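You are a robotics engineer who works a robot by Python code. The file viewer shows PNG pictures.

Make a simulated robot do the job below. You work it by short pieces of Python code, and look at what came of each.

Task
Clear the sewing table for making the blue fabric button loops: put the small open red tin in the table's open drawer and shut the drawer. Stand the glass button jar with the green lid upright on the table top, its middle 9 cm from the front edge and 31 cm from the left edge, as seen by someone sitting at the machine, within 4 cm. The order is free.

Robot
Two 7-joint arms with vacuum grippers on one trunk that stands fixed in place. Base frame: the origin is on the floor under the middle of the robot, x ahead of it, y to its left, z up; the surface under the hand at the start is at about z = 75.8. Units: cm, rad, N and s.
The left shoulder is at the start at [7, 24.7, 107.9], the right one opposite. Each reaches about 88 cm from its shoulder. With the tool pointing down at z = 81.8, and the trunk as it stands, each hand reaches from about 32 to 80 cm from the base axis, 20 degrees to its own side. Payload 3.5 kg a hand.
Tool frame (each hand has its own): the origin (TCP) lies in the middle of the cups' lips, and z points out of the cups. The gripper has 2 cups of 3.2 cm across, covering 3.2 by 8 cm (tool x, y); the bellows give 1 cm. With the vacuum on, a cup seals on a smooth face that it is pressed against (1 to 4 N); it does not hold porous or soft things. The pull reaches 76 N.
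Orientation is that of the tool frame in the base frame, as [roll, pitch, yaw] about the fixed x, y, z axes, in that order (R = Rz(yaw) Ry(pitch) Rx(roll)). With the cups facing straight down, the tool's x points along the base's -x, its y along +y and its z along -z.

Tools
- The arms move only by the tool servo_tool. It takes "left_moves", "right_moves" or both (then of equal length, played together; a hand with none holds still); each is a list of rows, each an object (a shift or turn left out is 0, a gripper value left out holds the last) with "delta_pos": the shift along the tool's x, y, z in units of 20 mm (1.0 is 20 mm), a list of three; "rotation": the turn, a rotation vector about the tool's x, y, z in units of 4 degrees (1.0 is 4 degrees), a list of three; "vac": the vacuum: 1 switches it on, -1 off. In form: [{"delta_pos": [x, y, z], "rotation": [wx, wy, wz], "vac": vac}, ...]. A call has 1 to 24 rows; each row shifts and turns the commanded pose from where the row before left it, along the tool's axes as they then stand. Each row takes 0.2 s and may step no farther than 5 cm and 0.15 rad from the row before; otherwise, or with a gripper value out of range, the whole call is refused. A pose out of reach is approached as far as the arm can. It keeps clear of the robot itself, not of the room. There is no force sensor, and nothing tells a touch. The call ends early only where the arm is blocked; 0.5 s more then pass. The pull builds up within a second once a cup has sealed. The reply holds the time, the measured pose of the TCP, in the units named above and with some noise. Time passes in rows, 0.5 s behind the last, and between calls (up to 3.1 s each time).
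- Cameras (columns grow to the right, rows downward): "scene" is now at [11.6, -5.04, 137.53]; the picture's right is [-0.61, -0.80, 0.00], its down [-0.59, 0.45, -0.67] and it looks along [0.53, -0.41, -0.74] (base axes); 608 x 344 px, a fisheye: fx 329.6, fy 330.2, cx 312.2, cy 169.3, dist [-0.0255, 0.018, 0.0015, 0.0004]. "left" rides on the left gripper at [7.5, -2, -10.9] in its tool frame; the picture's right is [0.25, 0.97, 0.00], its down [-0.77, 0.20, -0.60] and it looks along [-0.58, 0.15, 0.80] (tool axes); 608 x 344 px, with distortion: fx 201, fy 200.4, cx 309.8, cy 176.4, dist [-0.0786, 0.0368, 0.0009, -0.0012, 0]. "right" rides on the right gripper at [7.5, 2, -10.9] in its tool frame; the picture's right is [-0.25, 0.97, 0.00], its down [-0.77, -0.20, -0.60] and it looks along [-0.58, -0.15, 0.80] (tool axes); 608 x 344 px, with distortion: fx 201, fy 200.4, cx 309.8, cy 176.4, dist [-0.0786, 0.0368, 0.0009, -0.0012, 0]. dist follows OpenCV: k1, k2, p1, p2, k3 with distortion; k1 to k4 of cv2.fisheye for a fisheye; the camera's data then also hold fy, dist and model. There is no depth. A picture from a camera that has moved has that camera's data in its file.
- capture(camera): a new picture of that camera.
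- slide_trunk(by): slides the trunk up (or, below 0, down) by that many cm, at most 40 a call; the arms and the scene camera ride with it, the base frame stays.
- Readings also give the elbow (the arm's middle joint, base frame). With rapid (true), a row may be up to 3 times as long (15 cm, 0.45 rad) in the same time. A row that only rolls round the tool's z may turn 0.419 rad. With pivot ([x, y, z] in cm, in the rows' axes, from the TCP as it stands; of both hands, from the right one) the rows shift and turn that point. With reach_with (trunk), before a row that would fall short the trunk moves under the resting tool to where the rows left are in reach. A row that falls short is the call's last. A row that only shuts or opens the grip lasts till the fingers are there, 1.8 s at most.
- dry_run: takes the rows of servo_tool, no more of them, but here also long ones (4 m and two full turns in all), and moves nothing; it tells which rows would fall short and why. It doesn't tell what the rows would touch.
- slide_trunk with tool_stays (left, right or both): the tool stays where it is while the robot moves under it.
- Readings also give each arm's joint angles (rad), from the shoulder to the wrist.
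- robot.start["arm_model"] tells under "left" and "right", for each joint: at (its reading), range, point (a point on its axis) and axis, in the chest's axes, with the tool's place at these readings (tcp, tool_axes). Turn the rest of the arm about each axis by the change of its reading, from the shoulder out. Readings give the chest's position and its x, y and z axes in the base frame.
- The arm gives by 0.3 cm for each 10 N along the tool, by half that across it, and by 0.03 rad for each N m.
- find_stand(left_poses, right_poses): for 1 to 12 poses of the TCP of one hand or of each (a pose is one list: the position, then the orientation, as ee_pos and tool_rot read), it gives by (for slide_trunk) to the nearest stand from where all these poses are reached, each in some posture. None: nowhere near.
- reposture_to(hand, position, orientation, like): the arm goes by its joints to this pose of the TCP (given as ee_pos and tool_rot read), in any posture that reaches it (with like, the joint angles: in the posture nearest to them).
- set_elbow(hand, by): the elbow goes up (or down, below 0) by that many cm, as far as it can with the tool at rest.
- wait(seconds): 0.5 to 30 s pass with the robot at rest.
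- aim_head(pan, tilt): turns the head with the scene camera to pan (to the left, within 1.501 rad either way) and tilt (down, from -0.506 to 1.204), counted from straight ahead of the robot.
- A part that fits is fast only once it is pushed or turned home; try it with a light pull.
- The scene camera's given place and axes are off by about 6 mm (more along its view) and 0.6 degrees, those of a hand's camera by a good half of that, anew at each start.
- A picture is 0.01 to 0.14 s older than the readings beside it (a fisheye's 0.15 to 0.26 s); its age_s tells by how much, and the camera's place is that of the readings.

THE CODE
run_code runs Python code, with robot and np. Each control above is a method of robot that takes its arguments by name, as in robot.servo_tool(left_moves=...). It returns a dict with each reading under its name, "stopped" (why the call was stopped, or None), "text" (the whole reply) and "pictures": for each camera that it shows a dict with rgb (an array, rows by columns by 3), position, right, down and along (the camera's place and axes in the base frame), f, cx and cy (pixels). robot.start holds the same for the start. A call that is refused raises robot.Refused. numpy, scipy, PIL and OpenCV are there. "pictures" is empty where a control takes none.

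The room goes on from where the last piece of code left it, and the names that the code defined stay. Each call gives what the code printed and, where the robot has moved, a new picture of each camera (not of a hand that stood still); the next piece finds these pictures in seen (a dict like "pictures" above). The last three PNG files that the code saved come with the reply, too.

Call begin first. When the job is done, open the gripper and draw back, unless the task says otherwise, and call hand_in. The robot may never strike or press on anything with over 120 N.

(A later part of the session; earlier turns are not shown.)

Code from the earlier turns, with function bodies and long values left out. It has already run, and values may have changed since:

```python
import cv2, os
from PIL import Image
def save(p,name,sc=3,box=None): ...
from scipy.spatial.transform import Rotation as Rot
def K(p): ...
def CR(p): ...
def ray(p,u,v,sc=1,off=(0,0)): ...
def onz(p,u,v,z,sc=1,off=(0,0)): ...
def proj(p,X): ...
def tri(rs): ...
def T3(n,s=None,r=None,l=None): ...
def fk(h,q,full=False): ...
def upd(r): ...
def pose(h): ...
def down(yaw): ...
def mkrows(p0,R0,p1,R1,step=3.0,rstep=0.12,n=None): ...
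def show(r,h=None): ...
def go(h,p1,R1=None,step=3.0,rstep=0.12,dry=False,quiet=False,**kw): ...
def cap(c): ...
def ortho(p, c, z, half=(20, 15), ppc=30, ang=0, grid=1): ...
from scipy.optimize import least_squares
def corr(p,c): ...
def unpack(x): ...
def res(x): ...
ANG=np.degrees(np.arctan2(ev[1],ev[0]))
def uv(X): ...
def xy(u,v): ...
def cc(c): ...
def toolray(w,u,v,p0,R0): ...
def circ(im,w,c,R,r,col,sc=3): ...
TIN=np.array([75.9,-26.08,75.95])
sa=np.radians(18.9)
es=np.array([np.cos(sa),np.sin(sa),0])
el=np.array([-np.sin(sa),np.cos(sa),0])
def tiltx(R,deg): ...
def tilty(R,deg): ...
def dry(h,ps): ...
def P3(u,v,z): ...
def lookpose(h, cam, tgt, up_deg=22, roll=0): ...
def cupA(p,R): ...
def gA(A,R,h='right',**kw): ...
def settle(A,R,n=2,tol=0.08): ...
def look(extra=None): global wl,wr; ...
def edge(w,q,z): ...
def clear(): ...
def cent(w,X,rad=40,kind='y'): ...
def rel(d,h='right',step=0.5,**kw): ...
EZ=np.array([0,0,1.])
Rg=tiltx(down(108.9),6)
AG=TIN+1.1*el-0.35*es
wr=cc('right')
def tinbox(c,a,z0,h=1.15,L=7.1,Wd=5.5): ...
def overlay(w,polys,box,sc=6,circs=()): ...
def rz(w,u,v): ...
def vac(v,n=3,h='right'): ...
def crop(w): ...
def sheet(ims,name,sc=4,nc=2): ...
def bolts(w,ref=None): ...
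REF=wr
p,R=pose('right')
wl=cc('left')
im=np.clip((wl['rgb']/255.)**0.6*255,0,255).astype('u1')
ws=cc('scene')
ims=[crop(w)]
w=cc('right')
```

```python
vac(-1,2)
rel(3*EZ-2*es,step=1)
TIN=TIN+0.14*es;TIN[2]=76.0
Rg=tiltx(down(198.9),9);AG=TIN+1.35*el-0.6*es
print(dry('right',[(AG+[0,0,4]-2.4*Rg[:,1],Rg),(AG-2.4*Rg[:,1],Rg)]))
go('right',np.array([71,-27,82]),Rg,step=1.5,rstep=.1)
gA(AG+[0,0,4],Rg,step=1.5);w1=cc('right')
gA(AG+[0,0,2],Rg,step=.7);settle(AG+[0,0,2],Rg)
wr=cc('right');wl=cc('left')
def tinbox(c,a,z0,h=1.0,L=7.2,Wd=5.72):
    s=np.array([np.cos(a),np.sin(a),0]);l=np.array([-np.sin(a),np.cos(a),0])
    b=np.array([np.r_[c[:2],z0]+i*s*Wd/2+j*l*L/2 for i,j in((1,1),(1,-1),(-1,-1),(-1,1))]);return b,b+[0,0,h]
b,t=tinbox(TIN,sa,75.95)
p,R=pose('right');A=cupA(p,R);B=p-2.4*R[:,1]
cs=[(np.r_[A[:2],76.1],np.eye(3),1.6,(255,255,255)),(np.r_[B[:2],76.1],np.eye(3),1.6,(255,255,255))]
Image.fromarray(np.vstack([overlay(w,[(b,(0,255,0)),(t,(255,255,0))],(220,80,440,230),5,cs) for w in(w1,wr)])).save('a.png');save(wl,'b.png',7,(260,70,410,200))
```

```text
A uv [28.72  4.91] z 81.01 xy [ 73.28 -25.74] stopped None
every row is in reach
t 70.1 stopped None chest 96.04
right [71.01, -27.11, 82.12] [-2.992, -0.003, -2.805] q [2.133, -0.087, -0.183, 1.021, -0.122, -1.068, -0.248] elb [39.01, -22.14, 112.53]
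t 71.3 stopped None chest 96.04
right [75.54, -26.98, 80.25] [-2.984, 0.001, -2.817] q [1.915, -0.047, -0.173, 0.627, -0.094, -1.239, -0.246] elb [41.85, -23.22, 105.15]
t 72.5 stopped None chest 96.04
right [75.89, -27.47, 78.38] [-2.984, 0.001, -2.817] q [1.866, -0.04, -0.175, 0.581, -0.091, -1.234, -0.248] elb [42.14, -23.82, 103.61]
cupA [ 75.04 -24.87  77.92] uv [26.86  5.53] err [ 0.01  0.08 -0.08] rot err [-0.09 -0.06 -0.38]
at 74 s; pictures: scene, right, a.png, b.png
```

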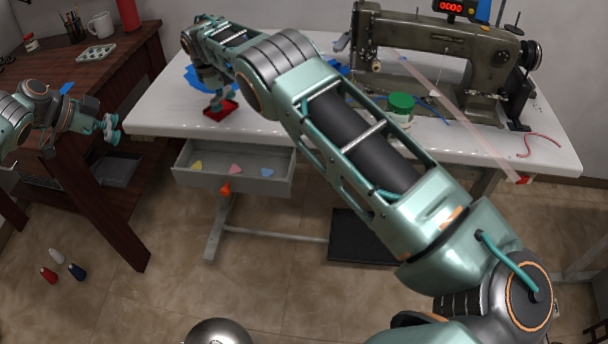

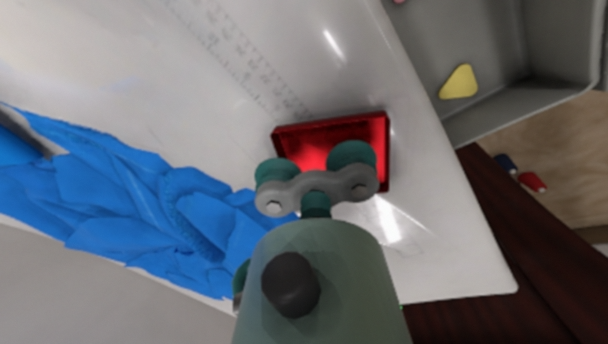

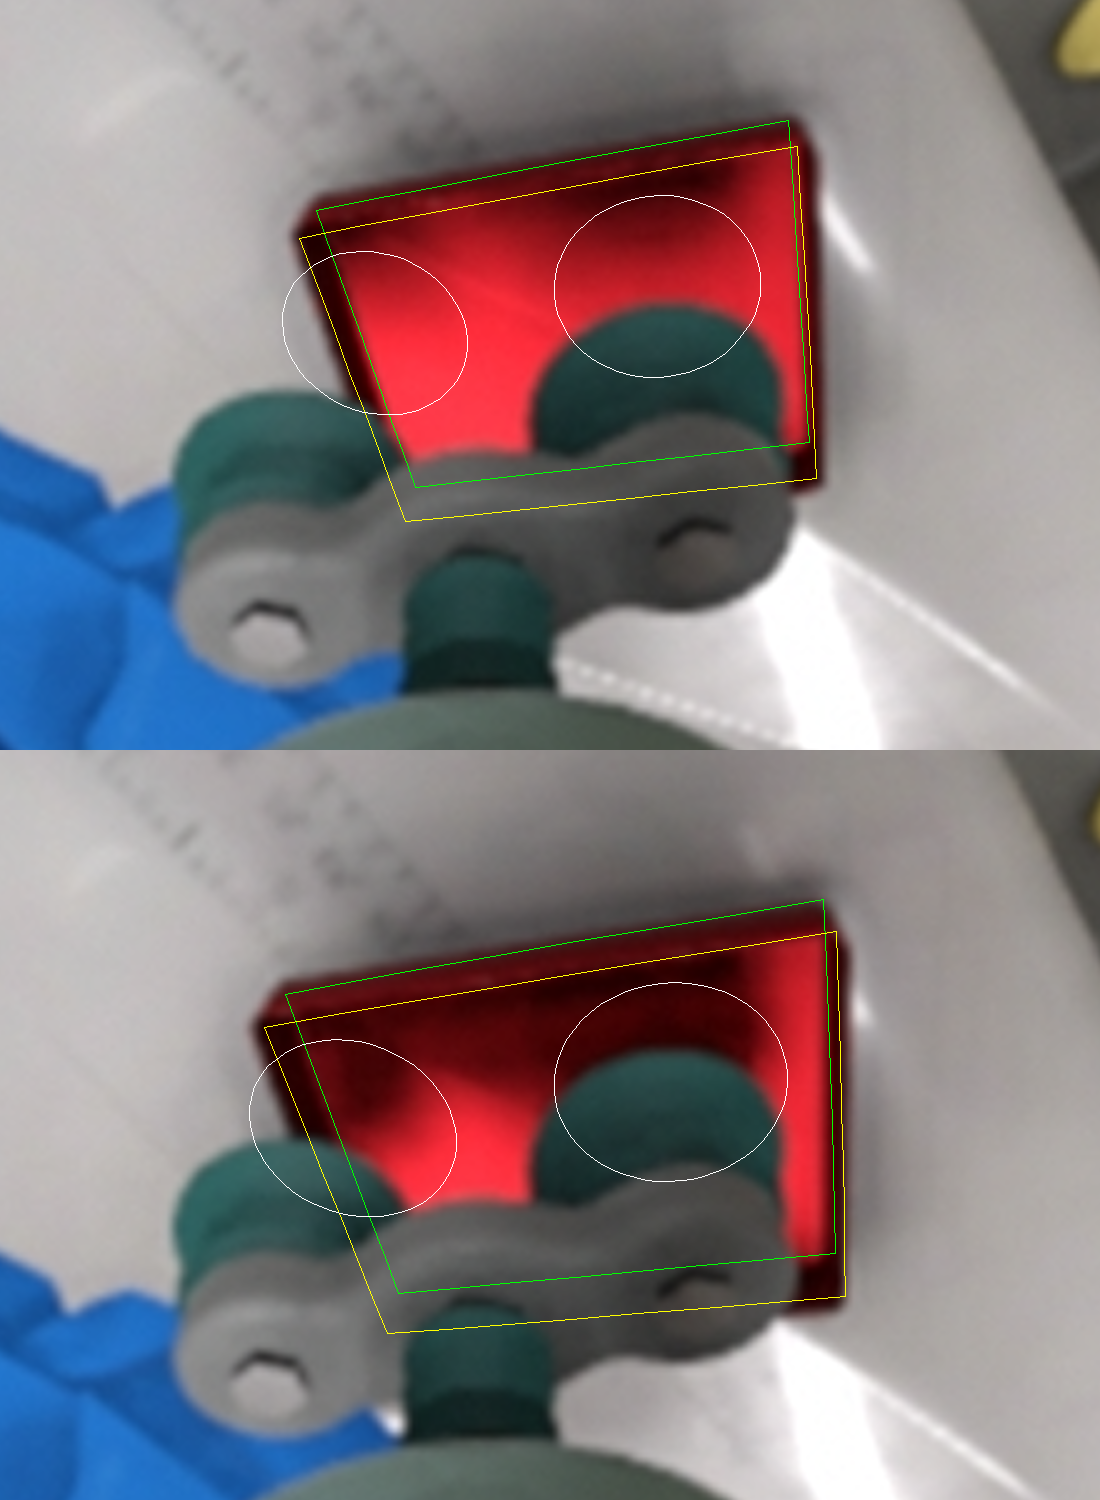

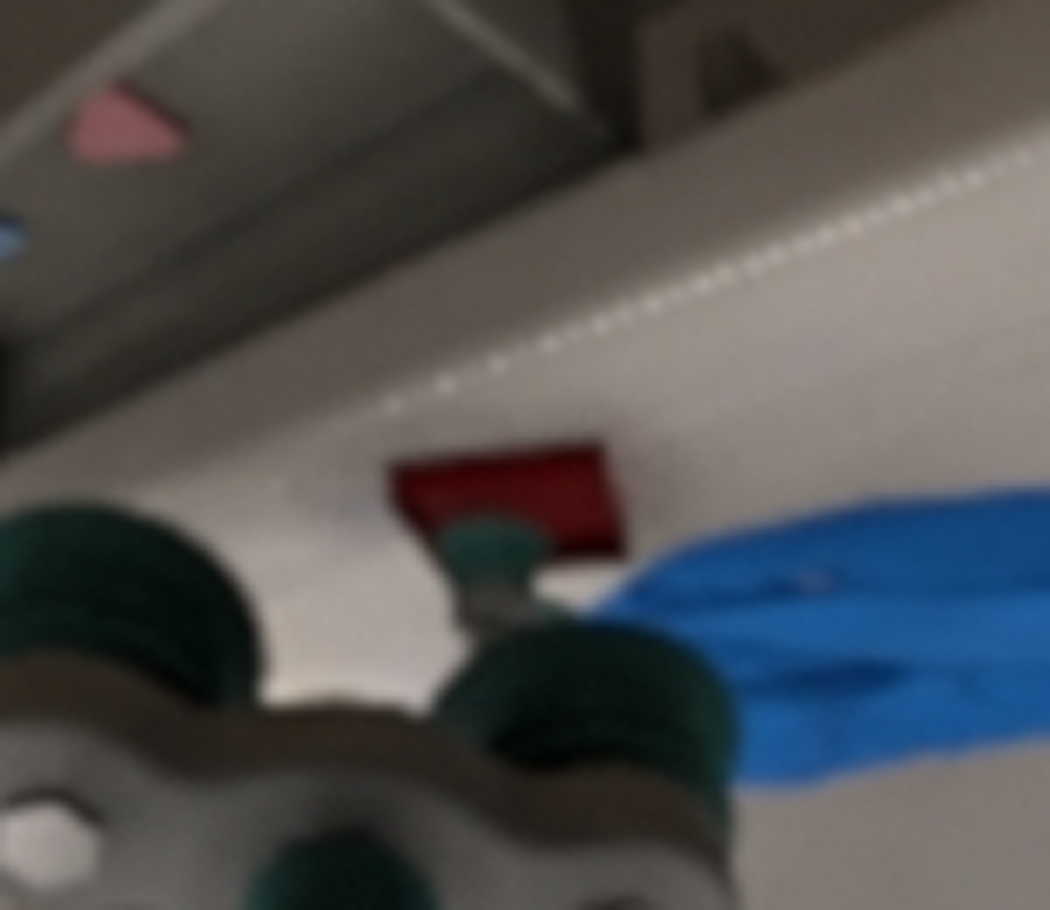

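```python
REF=wr;ims=[]
def step(A,R=None):
    gA(A,Rg if R is None else R,step=.25,quiet=True);p,R=pose('right');w=cc('right');print(cupA(p,R),np.array(bolts(w)).ravel());ims.append(crop(w));return w
step(np.r_[AG[:2],76.8])
AG2=AG+0.35*el
for z in [76.6,76.25,75.95]: step(np.r_[AG2[:2],z])
vac(1,7);w=cc('right');print(bolts(w));ims.append(crop(w))
sheet(ims,'a.png')
```

```text
[ 75.03 -25.1   76.77] [0. 0. 0. 0.]
[ 74.97 -24.61  76.79] [0. 0. 0. 0.]
[ 74.91 -24.65  76.14] [-0.2 -0.2  0.   0.8]
[ 74.95 -24.61  76.21] [-0.6 -1.  -0.6  2.4]
[(np.float64(-1.0), np.float64(-1.2)), (np.float64(-1.0), np.float64(3.4))]
at 79 s; pictures: scene, right, a.png
```

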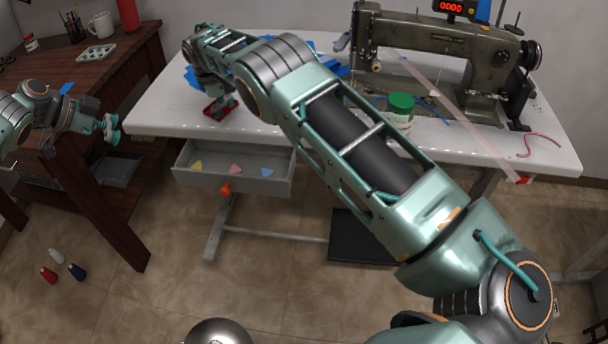

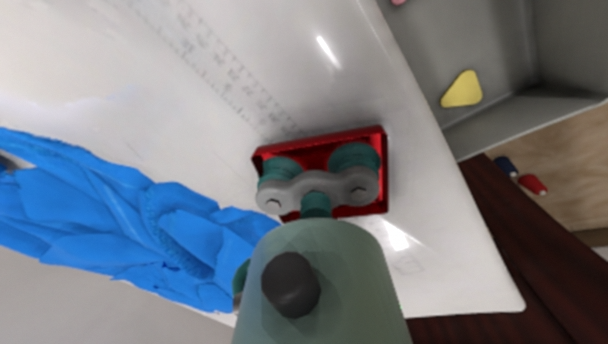

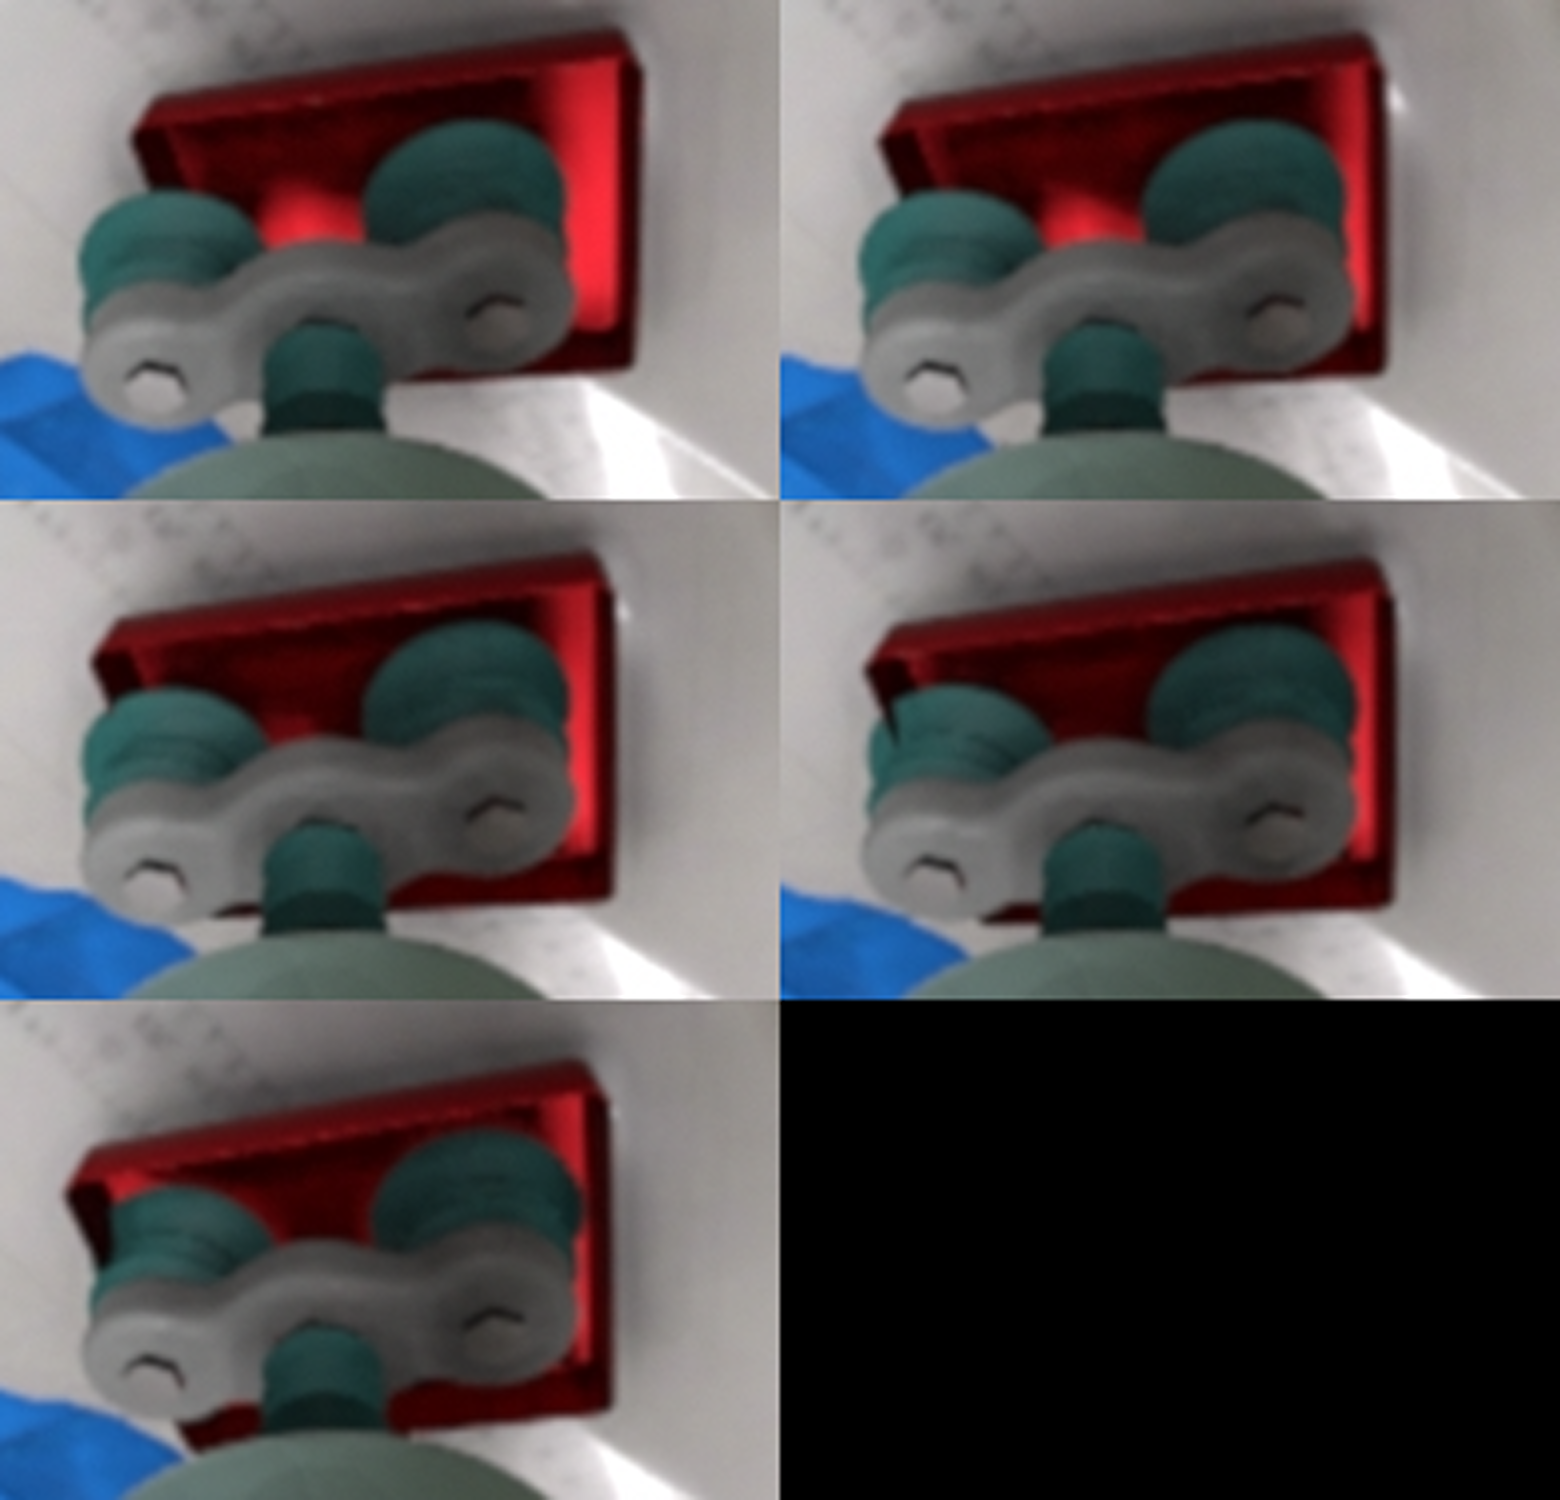

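```python
ims=[crop(w)]
rel(1.0*EZ,step=.25);w=cc('right');print(bolts(w));ims.append(crop(w))
rel(2.5*EZ,step=.4);w=cc('right');print(bolts(w));ims.append(crop(w))
sheet(ims,'a.png');wl=cc('left');save(wl,'b.png',7,(260,70,410,200))
```

```text
A uv [26.83  5.17] z 76.74 xy [ 74.8  -24.59] stopped None
[(np.float64(-0.8), np.float64(-1.2)), (np.float64(-0.8), np.float64(3.2))]
A uv [26.82  5.13] z 79.35 xy [ 74.78 -24.56] stopped None
[(np.float64(-0.8), np.float64(-1.4)), (np.float64(-0.8), np.float64(3.2))]
at 82 s; pictures: scene, right, a.png, b.png
```

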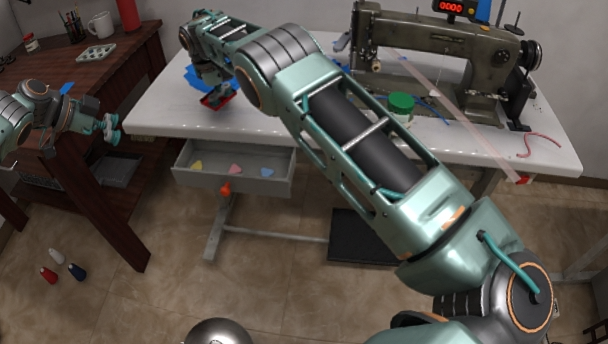

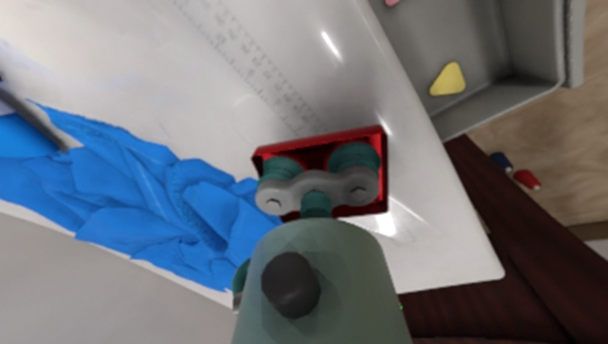

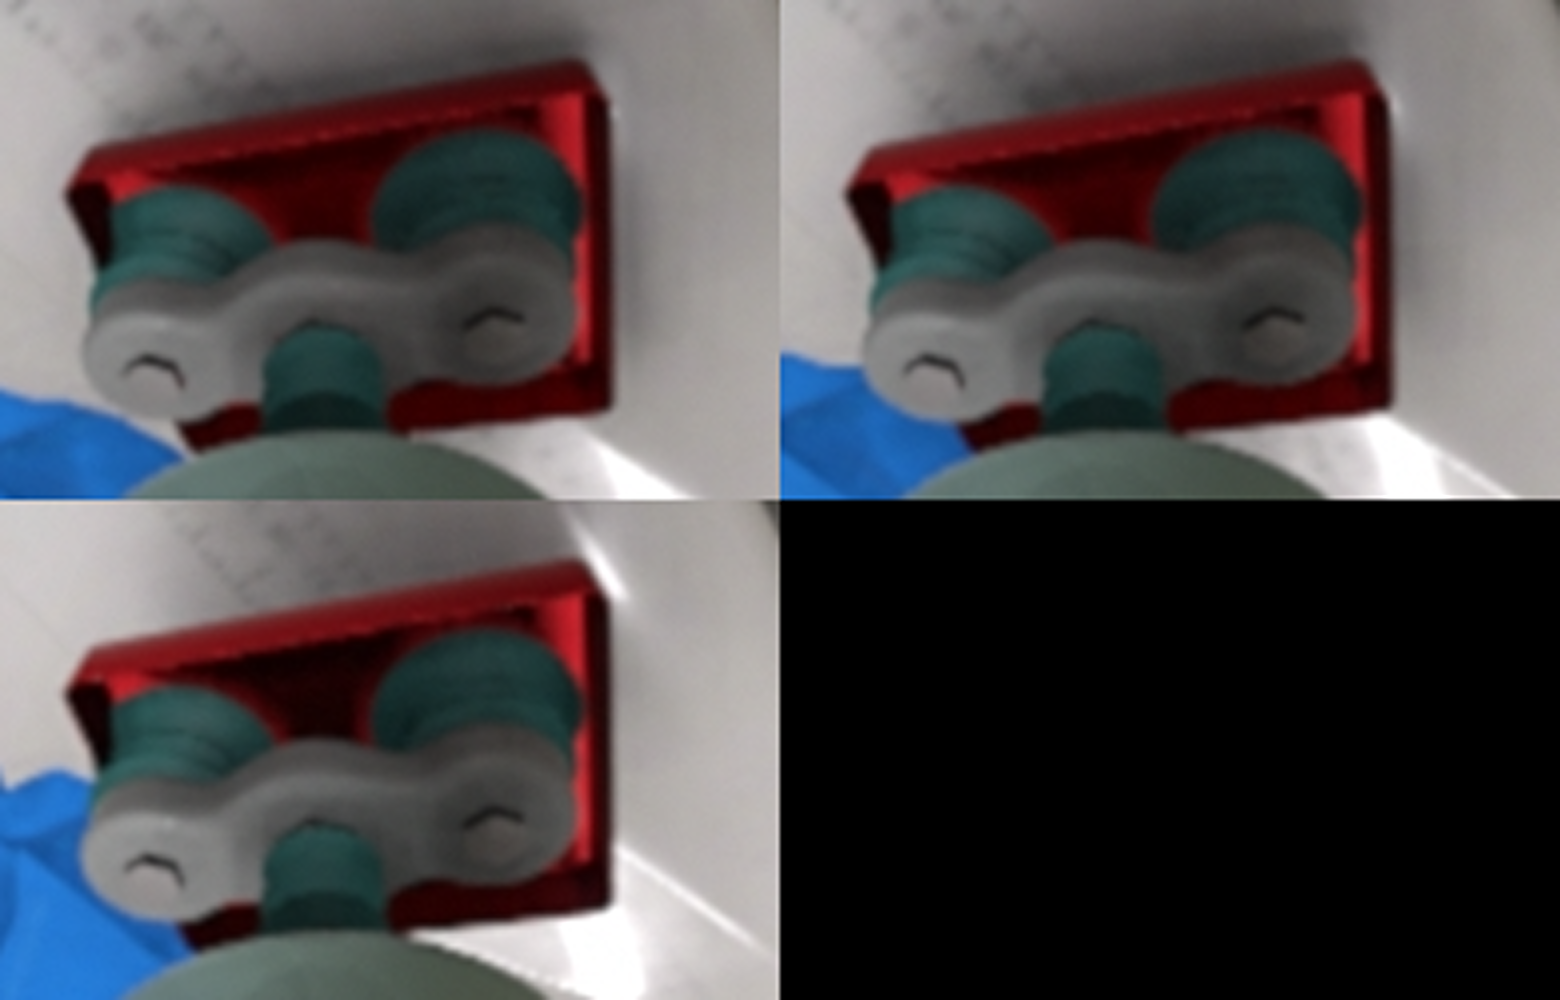

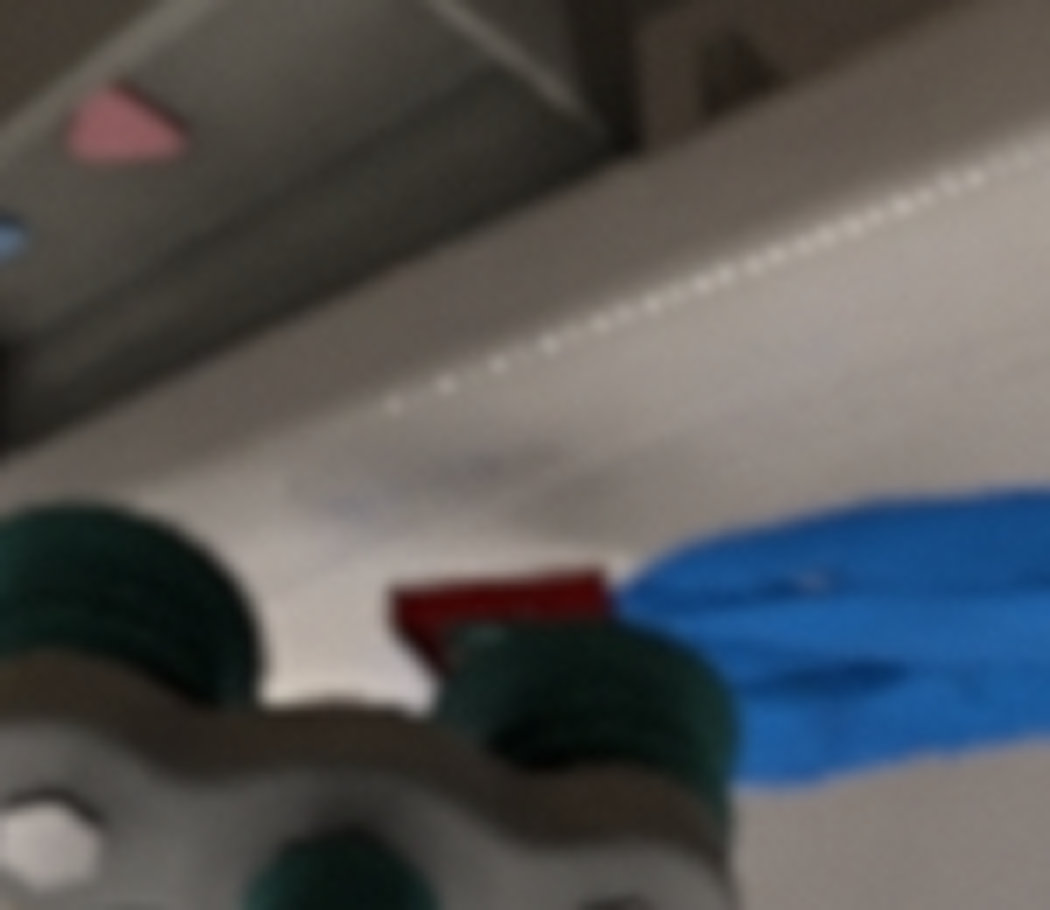

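```python
p,R=pose('right')
pix=np.array([(66,190),(608,97),(611,406),(190,448),(88,151),(583,60)],float);pix=(pix+.5)/4-.5+[235,110]
def model(x):
    L,Wd,h=x[6:9];M=np.array([[Wd/2,-L/2,-h],[Wd/2,L/2,-h],[-Wd/2,L/2,-h],[-Wd/2,-L/2,-h],[Wd/2,-L/2,0],[Wd/2,L/2,0]])
    return M@Rot.from_rotvec(x[3:6]).as_matrix().T+x[:3]
def f(x): return np.r_[(proj(w,p+model(x)@R.T)-pix).ravel()/.5,(x[6]-7.25)/.1,(x[7]-5.72)/.1,(x[8]-1.0)/.2]
so=least_squares(f,[-.7,.5,0,0,0,0,7.2,5.7,1]);x=so.x;print(x[:3],np.degrees(x[3:6]),x[6:],so.fun)
TP=x[:3].copy();TR=Rot.from_rotvec(x[3:6]).as_matrix();TD=x[6:].copy()
# hose on the -y side
for q in [(697,850),(700,900),(715,810),(745,778),(700,935)]:
    o,d=toolray(w,*q,p,R);print(q,o+d*(0-o[0])/d[0])
```

```text
[-0.62  0.58 -0.21] [-4.61 -0.63  0.95] [7.31 5.64 1.14] [-0.28  0.23 -1.14 -0.1  -0.7  -0.21  0.3   0.57  0.28 -0.27  1.61 -0.13  0.59 -0.84  0.72]
(697, 850) [ 0.   -3.55 -6.95]
(700, 900) [-0.  -3.3 -7.6]
(715, 810) [ 0.   -3.44 -6.39]
(745, 778) [ 0.   -3.09 -5.95]
(700, 935) [ 0.   -3.17 -8.01]
at 82 s; pictures: none, as the robot has not moved
```

```python
Rt=down(ANG+270);Rp=Rt@TR.T
def tinpose(): 
    p,R=pose('right');return p+R@TP,R@TR
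def tincorners():
    c,R=tinpose();L,Wd,h=TD;b=np.array([c+R@[i*Wd/2,j*L/2,0] for i,j in((1,1),(1,-1),(-1,-1),(-1,1))]);return b
def gT(c,R=None,**kw):
    R=Rp if R is None else R
    r=go('right',np.array(c)-R@TP,R,quiet=True,**kw);b=tincorners();print('tin',uv(b.mean(0)),[(uv(x).round(2).tolist(),round(float(x[2]),2)) for x in b],r['stopped']);return r
gT(P3(27.55,-4.3,80),step=1,rstep=.06)
gT(P3(27.55,-4.3,77),step=.7)
wr=cc('right');wl=cc('left')
b=tincorners();bf=b.copy();bf[:,2]=66.3;b2=b.copy();b2[:,2]=71.5
Image.fromarray(overlay(wr,[(b,(0,255,0)),(bf,(255,255,0))],(100,0,520,260),4)).save('a.png');save(wl,'b.png',7,(230,20,380,170));show({'stopped':None})
```

```text
tin [27.25 -4.26] [([30.04, -7.93], 80.04), ([30.1, -0.62], 80.03), ([24.46, -0.58], 80.02), ([24.4, -7.89], 80.04)] None
tin [27.67 -4.24] [([30.49, -7.89], 76.93), ([30.49, -0.58], 76.94), ([24.85, -0.59], 76.93), ([24.86, -7.9], 76.93)] None
t 86.0 stopped None chest 96.04
left [70.56, -0.76, 87.96] [2.928, 0.698, 1.259] q [1.983, 0.099, 0.792, 0.897, 0.094, -1.035, -1.669] elb [40.47, 26.03, 108.43]
right [67.56, -19.38, 76.78] [-3.061, -0.012, -2.342] q [2.154, -0.204, -0.182, 1.222, -0.305, -0.871, -0.483] elb [38.14, -17.8, 112.82]
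at 86 s; pictures: scene, right, a.png, b.png
```

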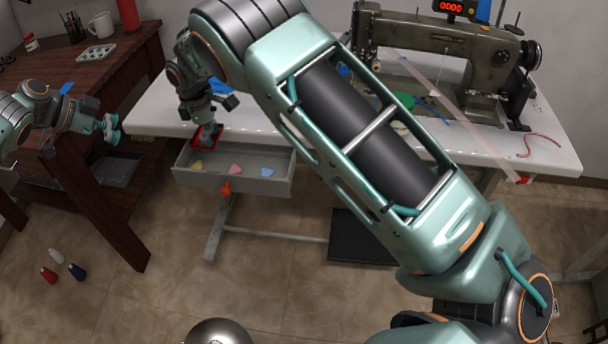

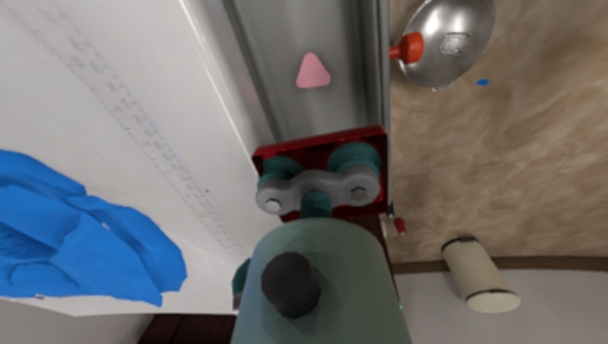

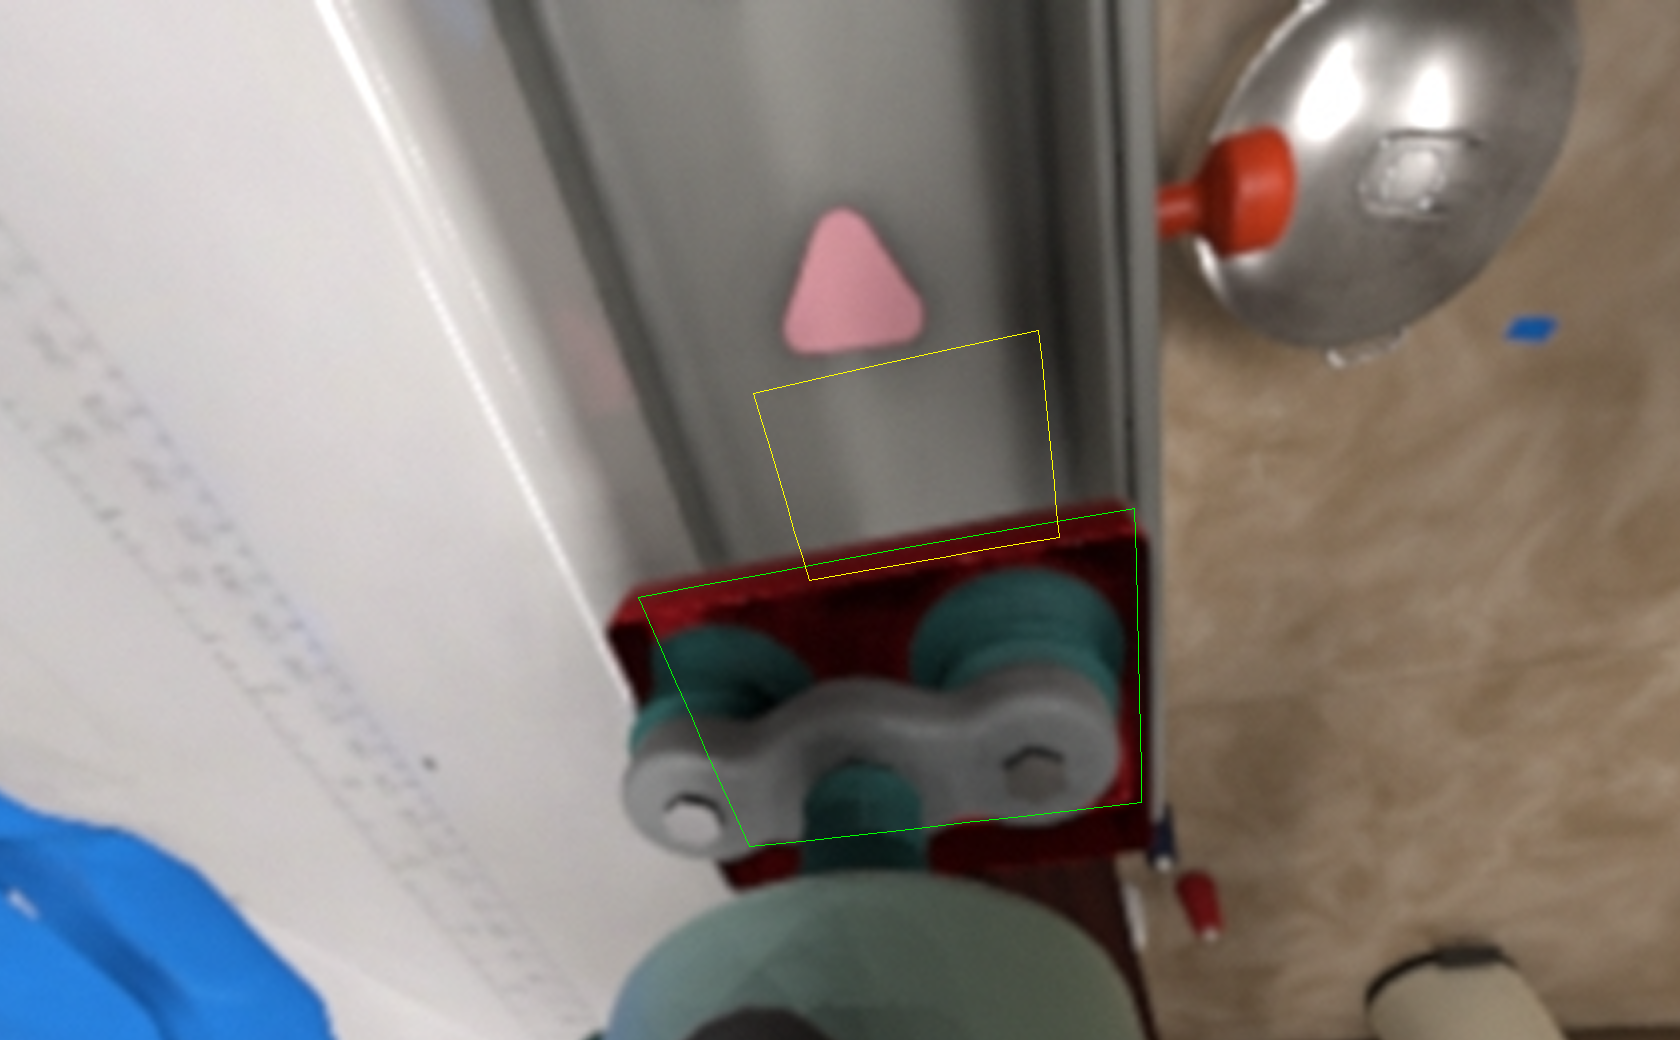

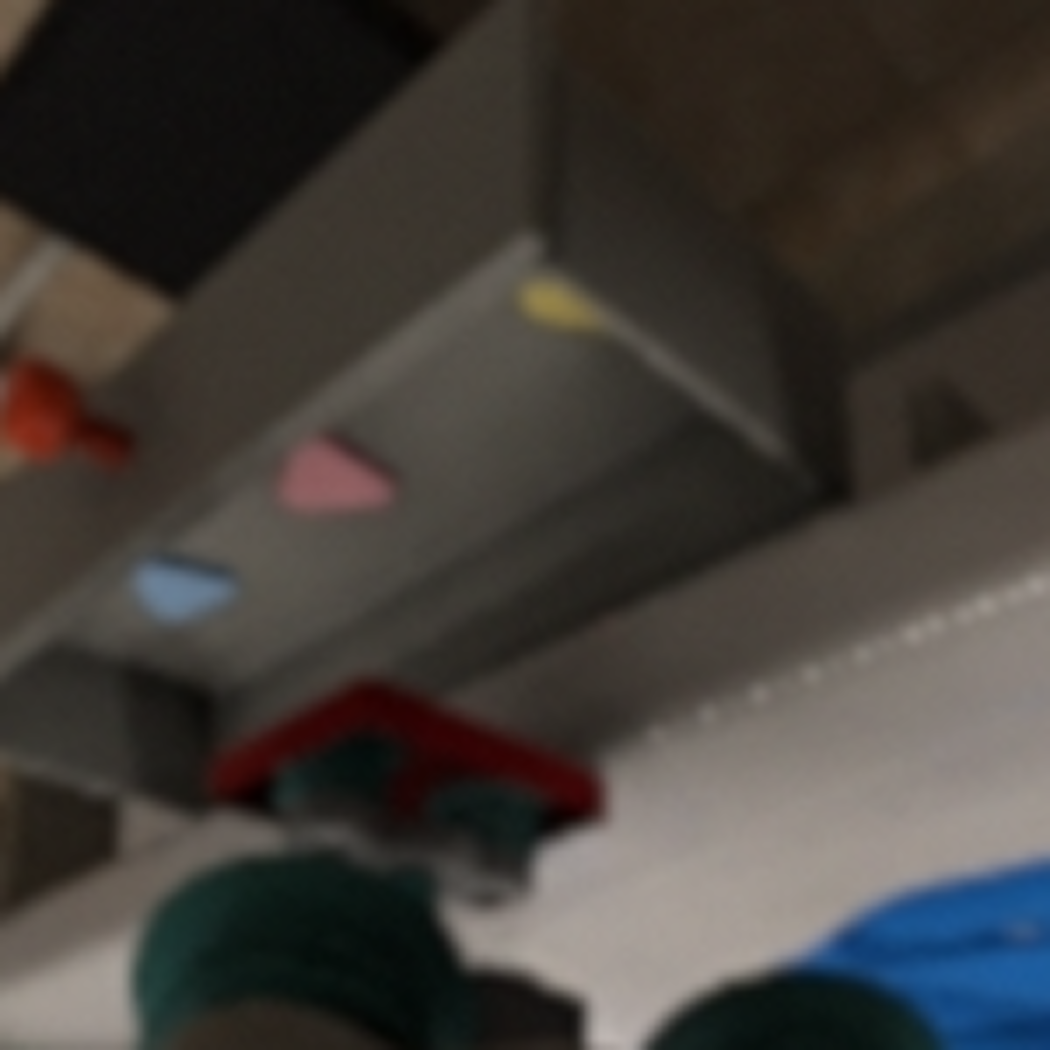

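```python
gT(P3(27.5,-4.95,76.5),step=.4)
gT(P3(27.5,-4.95,72.2),step=.6)
w1=cc('right')
gT(P3(27.5,-4.45,71.7),step=.25)
gT(P3(27.5,-4.4,68.2),step=.5)
wr=cc('right');wl=cc('left')
b=tincorners();bf=b.copy();bf[:,2]=66.3
Image.fromarray(np.vstack([overlay(w1,[],(160,60,480,260),4),overlay(wr,[(b,(0,255,0)),(bf,(255,255,0))],(160,60,480,260),4)])).save('a.png');save(np.clip((wl['rgb']/255.)**0.6*255,0,255),'b.png',7,(230,20,380,170));print(bolts(wr))
```

```text
tin [27.33 -5.09] [([30.15, -8.74], 76.46), ([30.15, -1.43], 76.47), ([24.51, -1.44], 76.46), ([24.52, -8.75], 76.46)] None
tin [27.62 -4.92] [([30.44, -8.57], 72.45), ([30.43, -1.26], 72.46), ([24.8, -1.27], 72.45), ([24.8, -8.58], 72.45)] None
tin [27.57 -4.48] [([30.39, -8.13], 71.55), ([30.39, -0.83], 71.56), ([24.75, -0.83], 71.55), ([24.76, -8.14], 71.55)] None
tin [27.47 -4.4 ] [([30.29, -8.06], 68.22), ([30.28, -0.75], 68.23), ([24.65, -0.75], 68.22), ([24.65, -8.06], 68.22)] None
[(np.float64(-0.6), np.float64(-2.2)), (np.float64(-0.4), np.float64(3.6))]
at 92 s; pictures: scene, right, a.png, b.png
```

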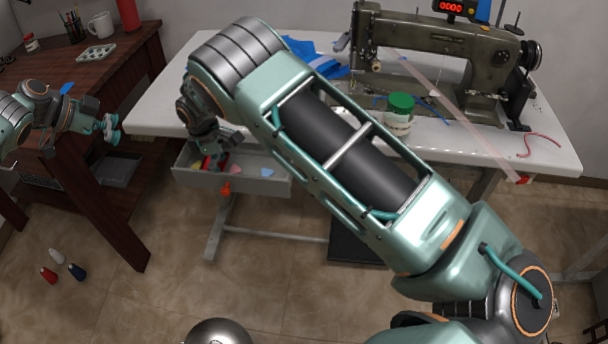

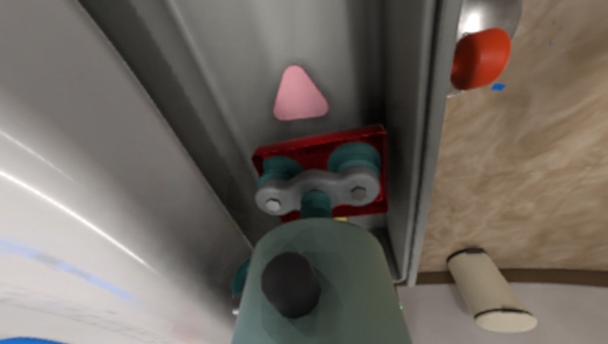

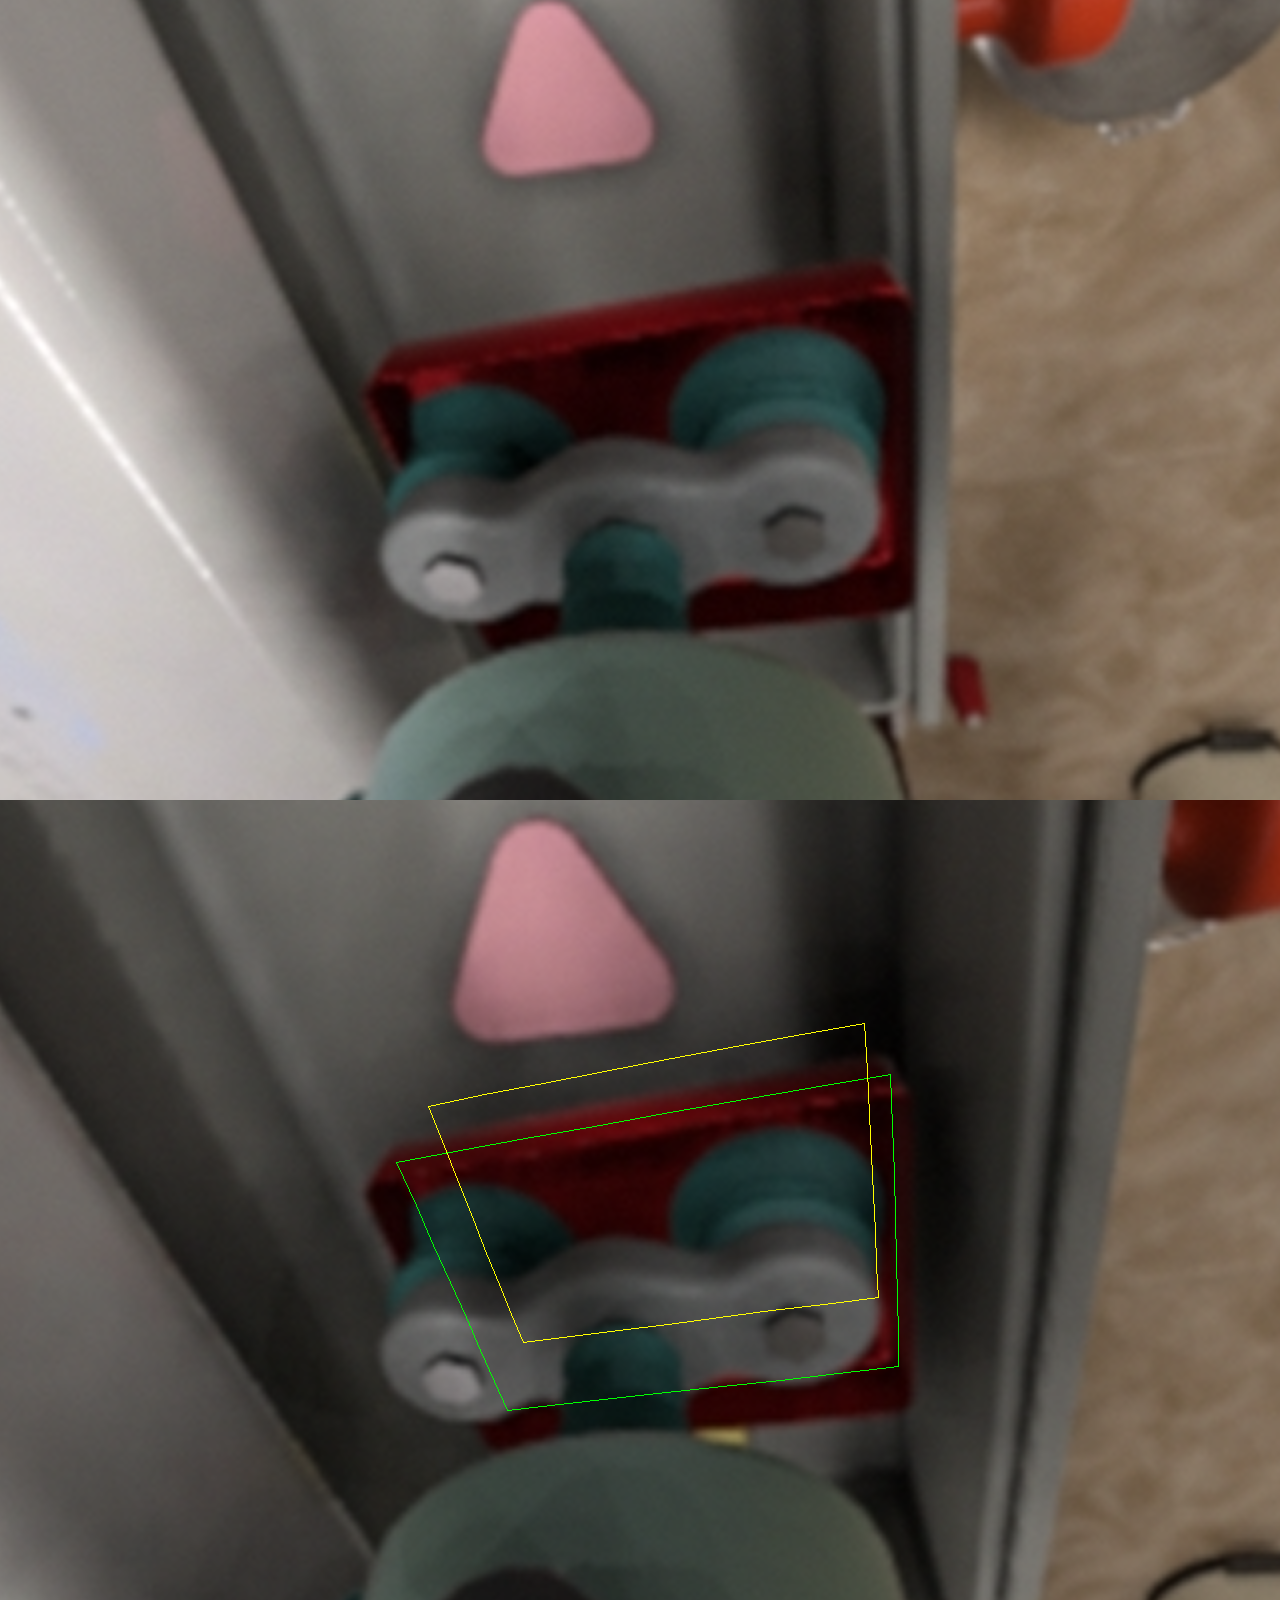

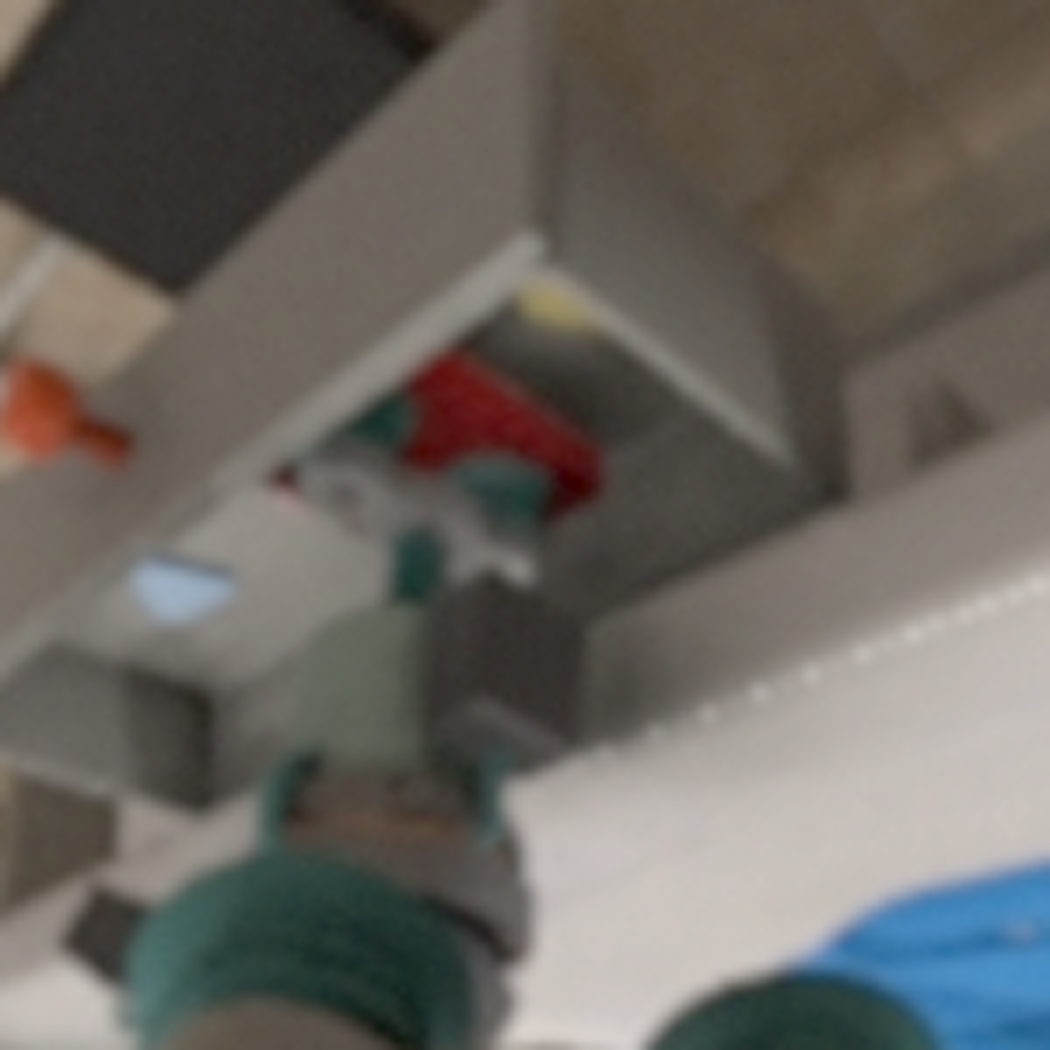

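```python
ims=[]
for z in [66.9,66.5,66.2]:
    gT(P3(27.35,-4.3,z),step=.3);w=cc('right');print(np.array(bolts(w)).ravel());ims.append(w['rgb'][90:240,225:425])
sheet(ims,'a.png')
```

```text
tin [27.42 -4.35] [([30.24, -8.01], 66.99), ([30.23, -0.7], 67.0), ([24.6, -0.7], 66.99), ([24.6, -8.01], 66.99)] None
[-0.6 -1.6 -0.2  3.4]
tin [27.33 -4.27] [([30.15, -7.92], 66.49), ([30.15, -0.61], 66.5), ([24.51, -0.62], 66.49), ([24.52, -7.93], 66.49)] None
[-0.8 -1.6 -0.2  3.4]
tin [27.28 -4.34] [([30.1, -7.99], 66.41), ([30.09, -0.68], 66.41), ([24.46, -0.69], 66.42), ([24.46, -8.0], 66.42)] None
[-0.8 -1.6  0.   3.4]
at 95 s; pictures: scene, right, a.png
```

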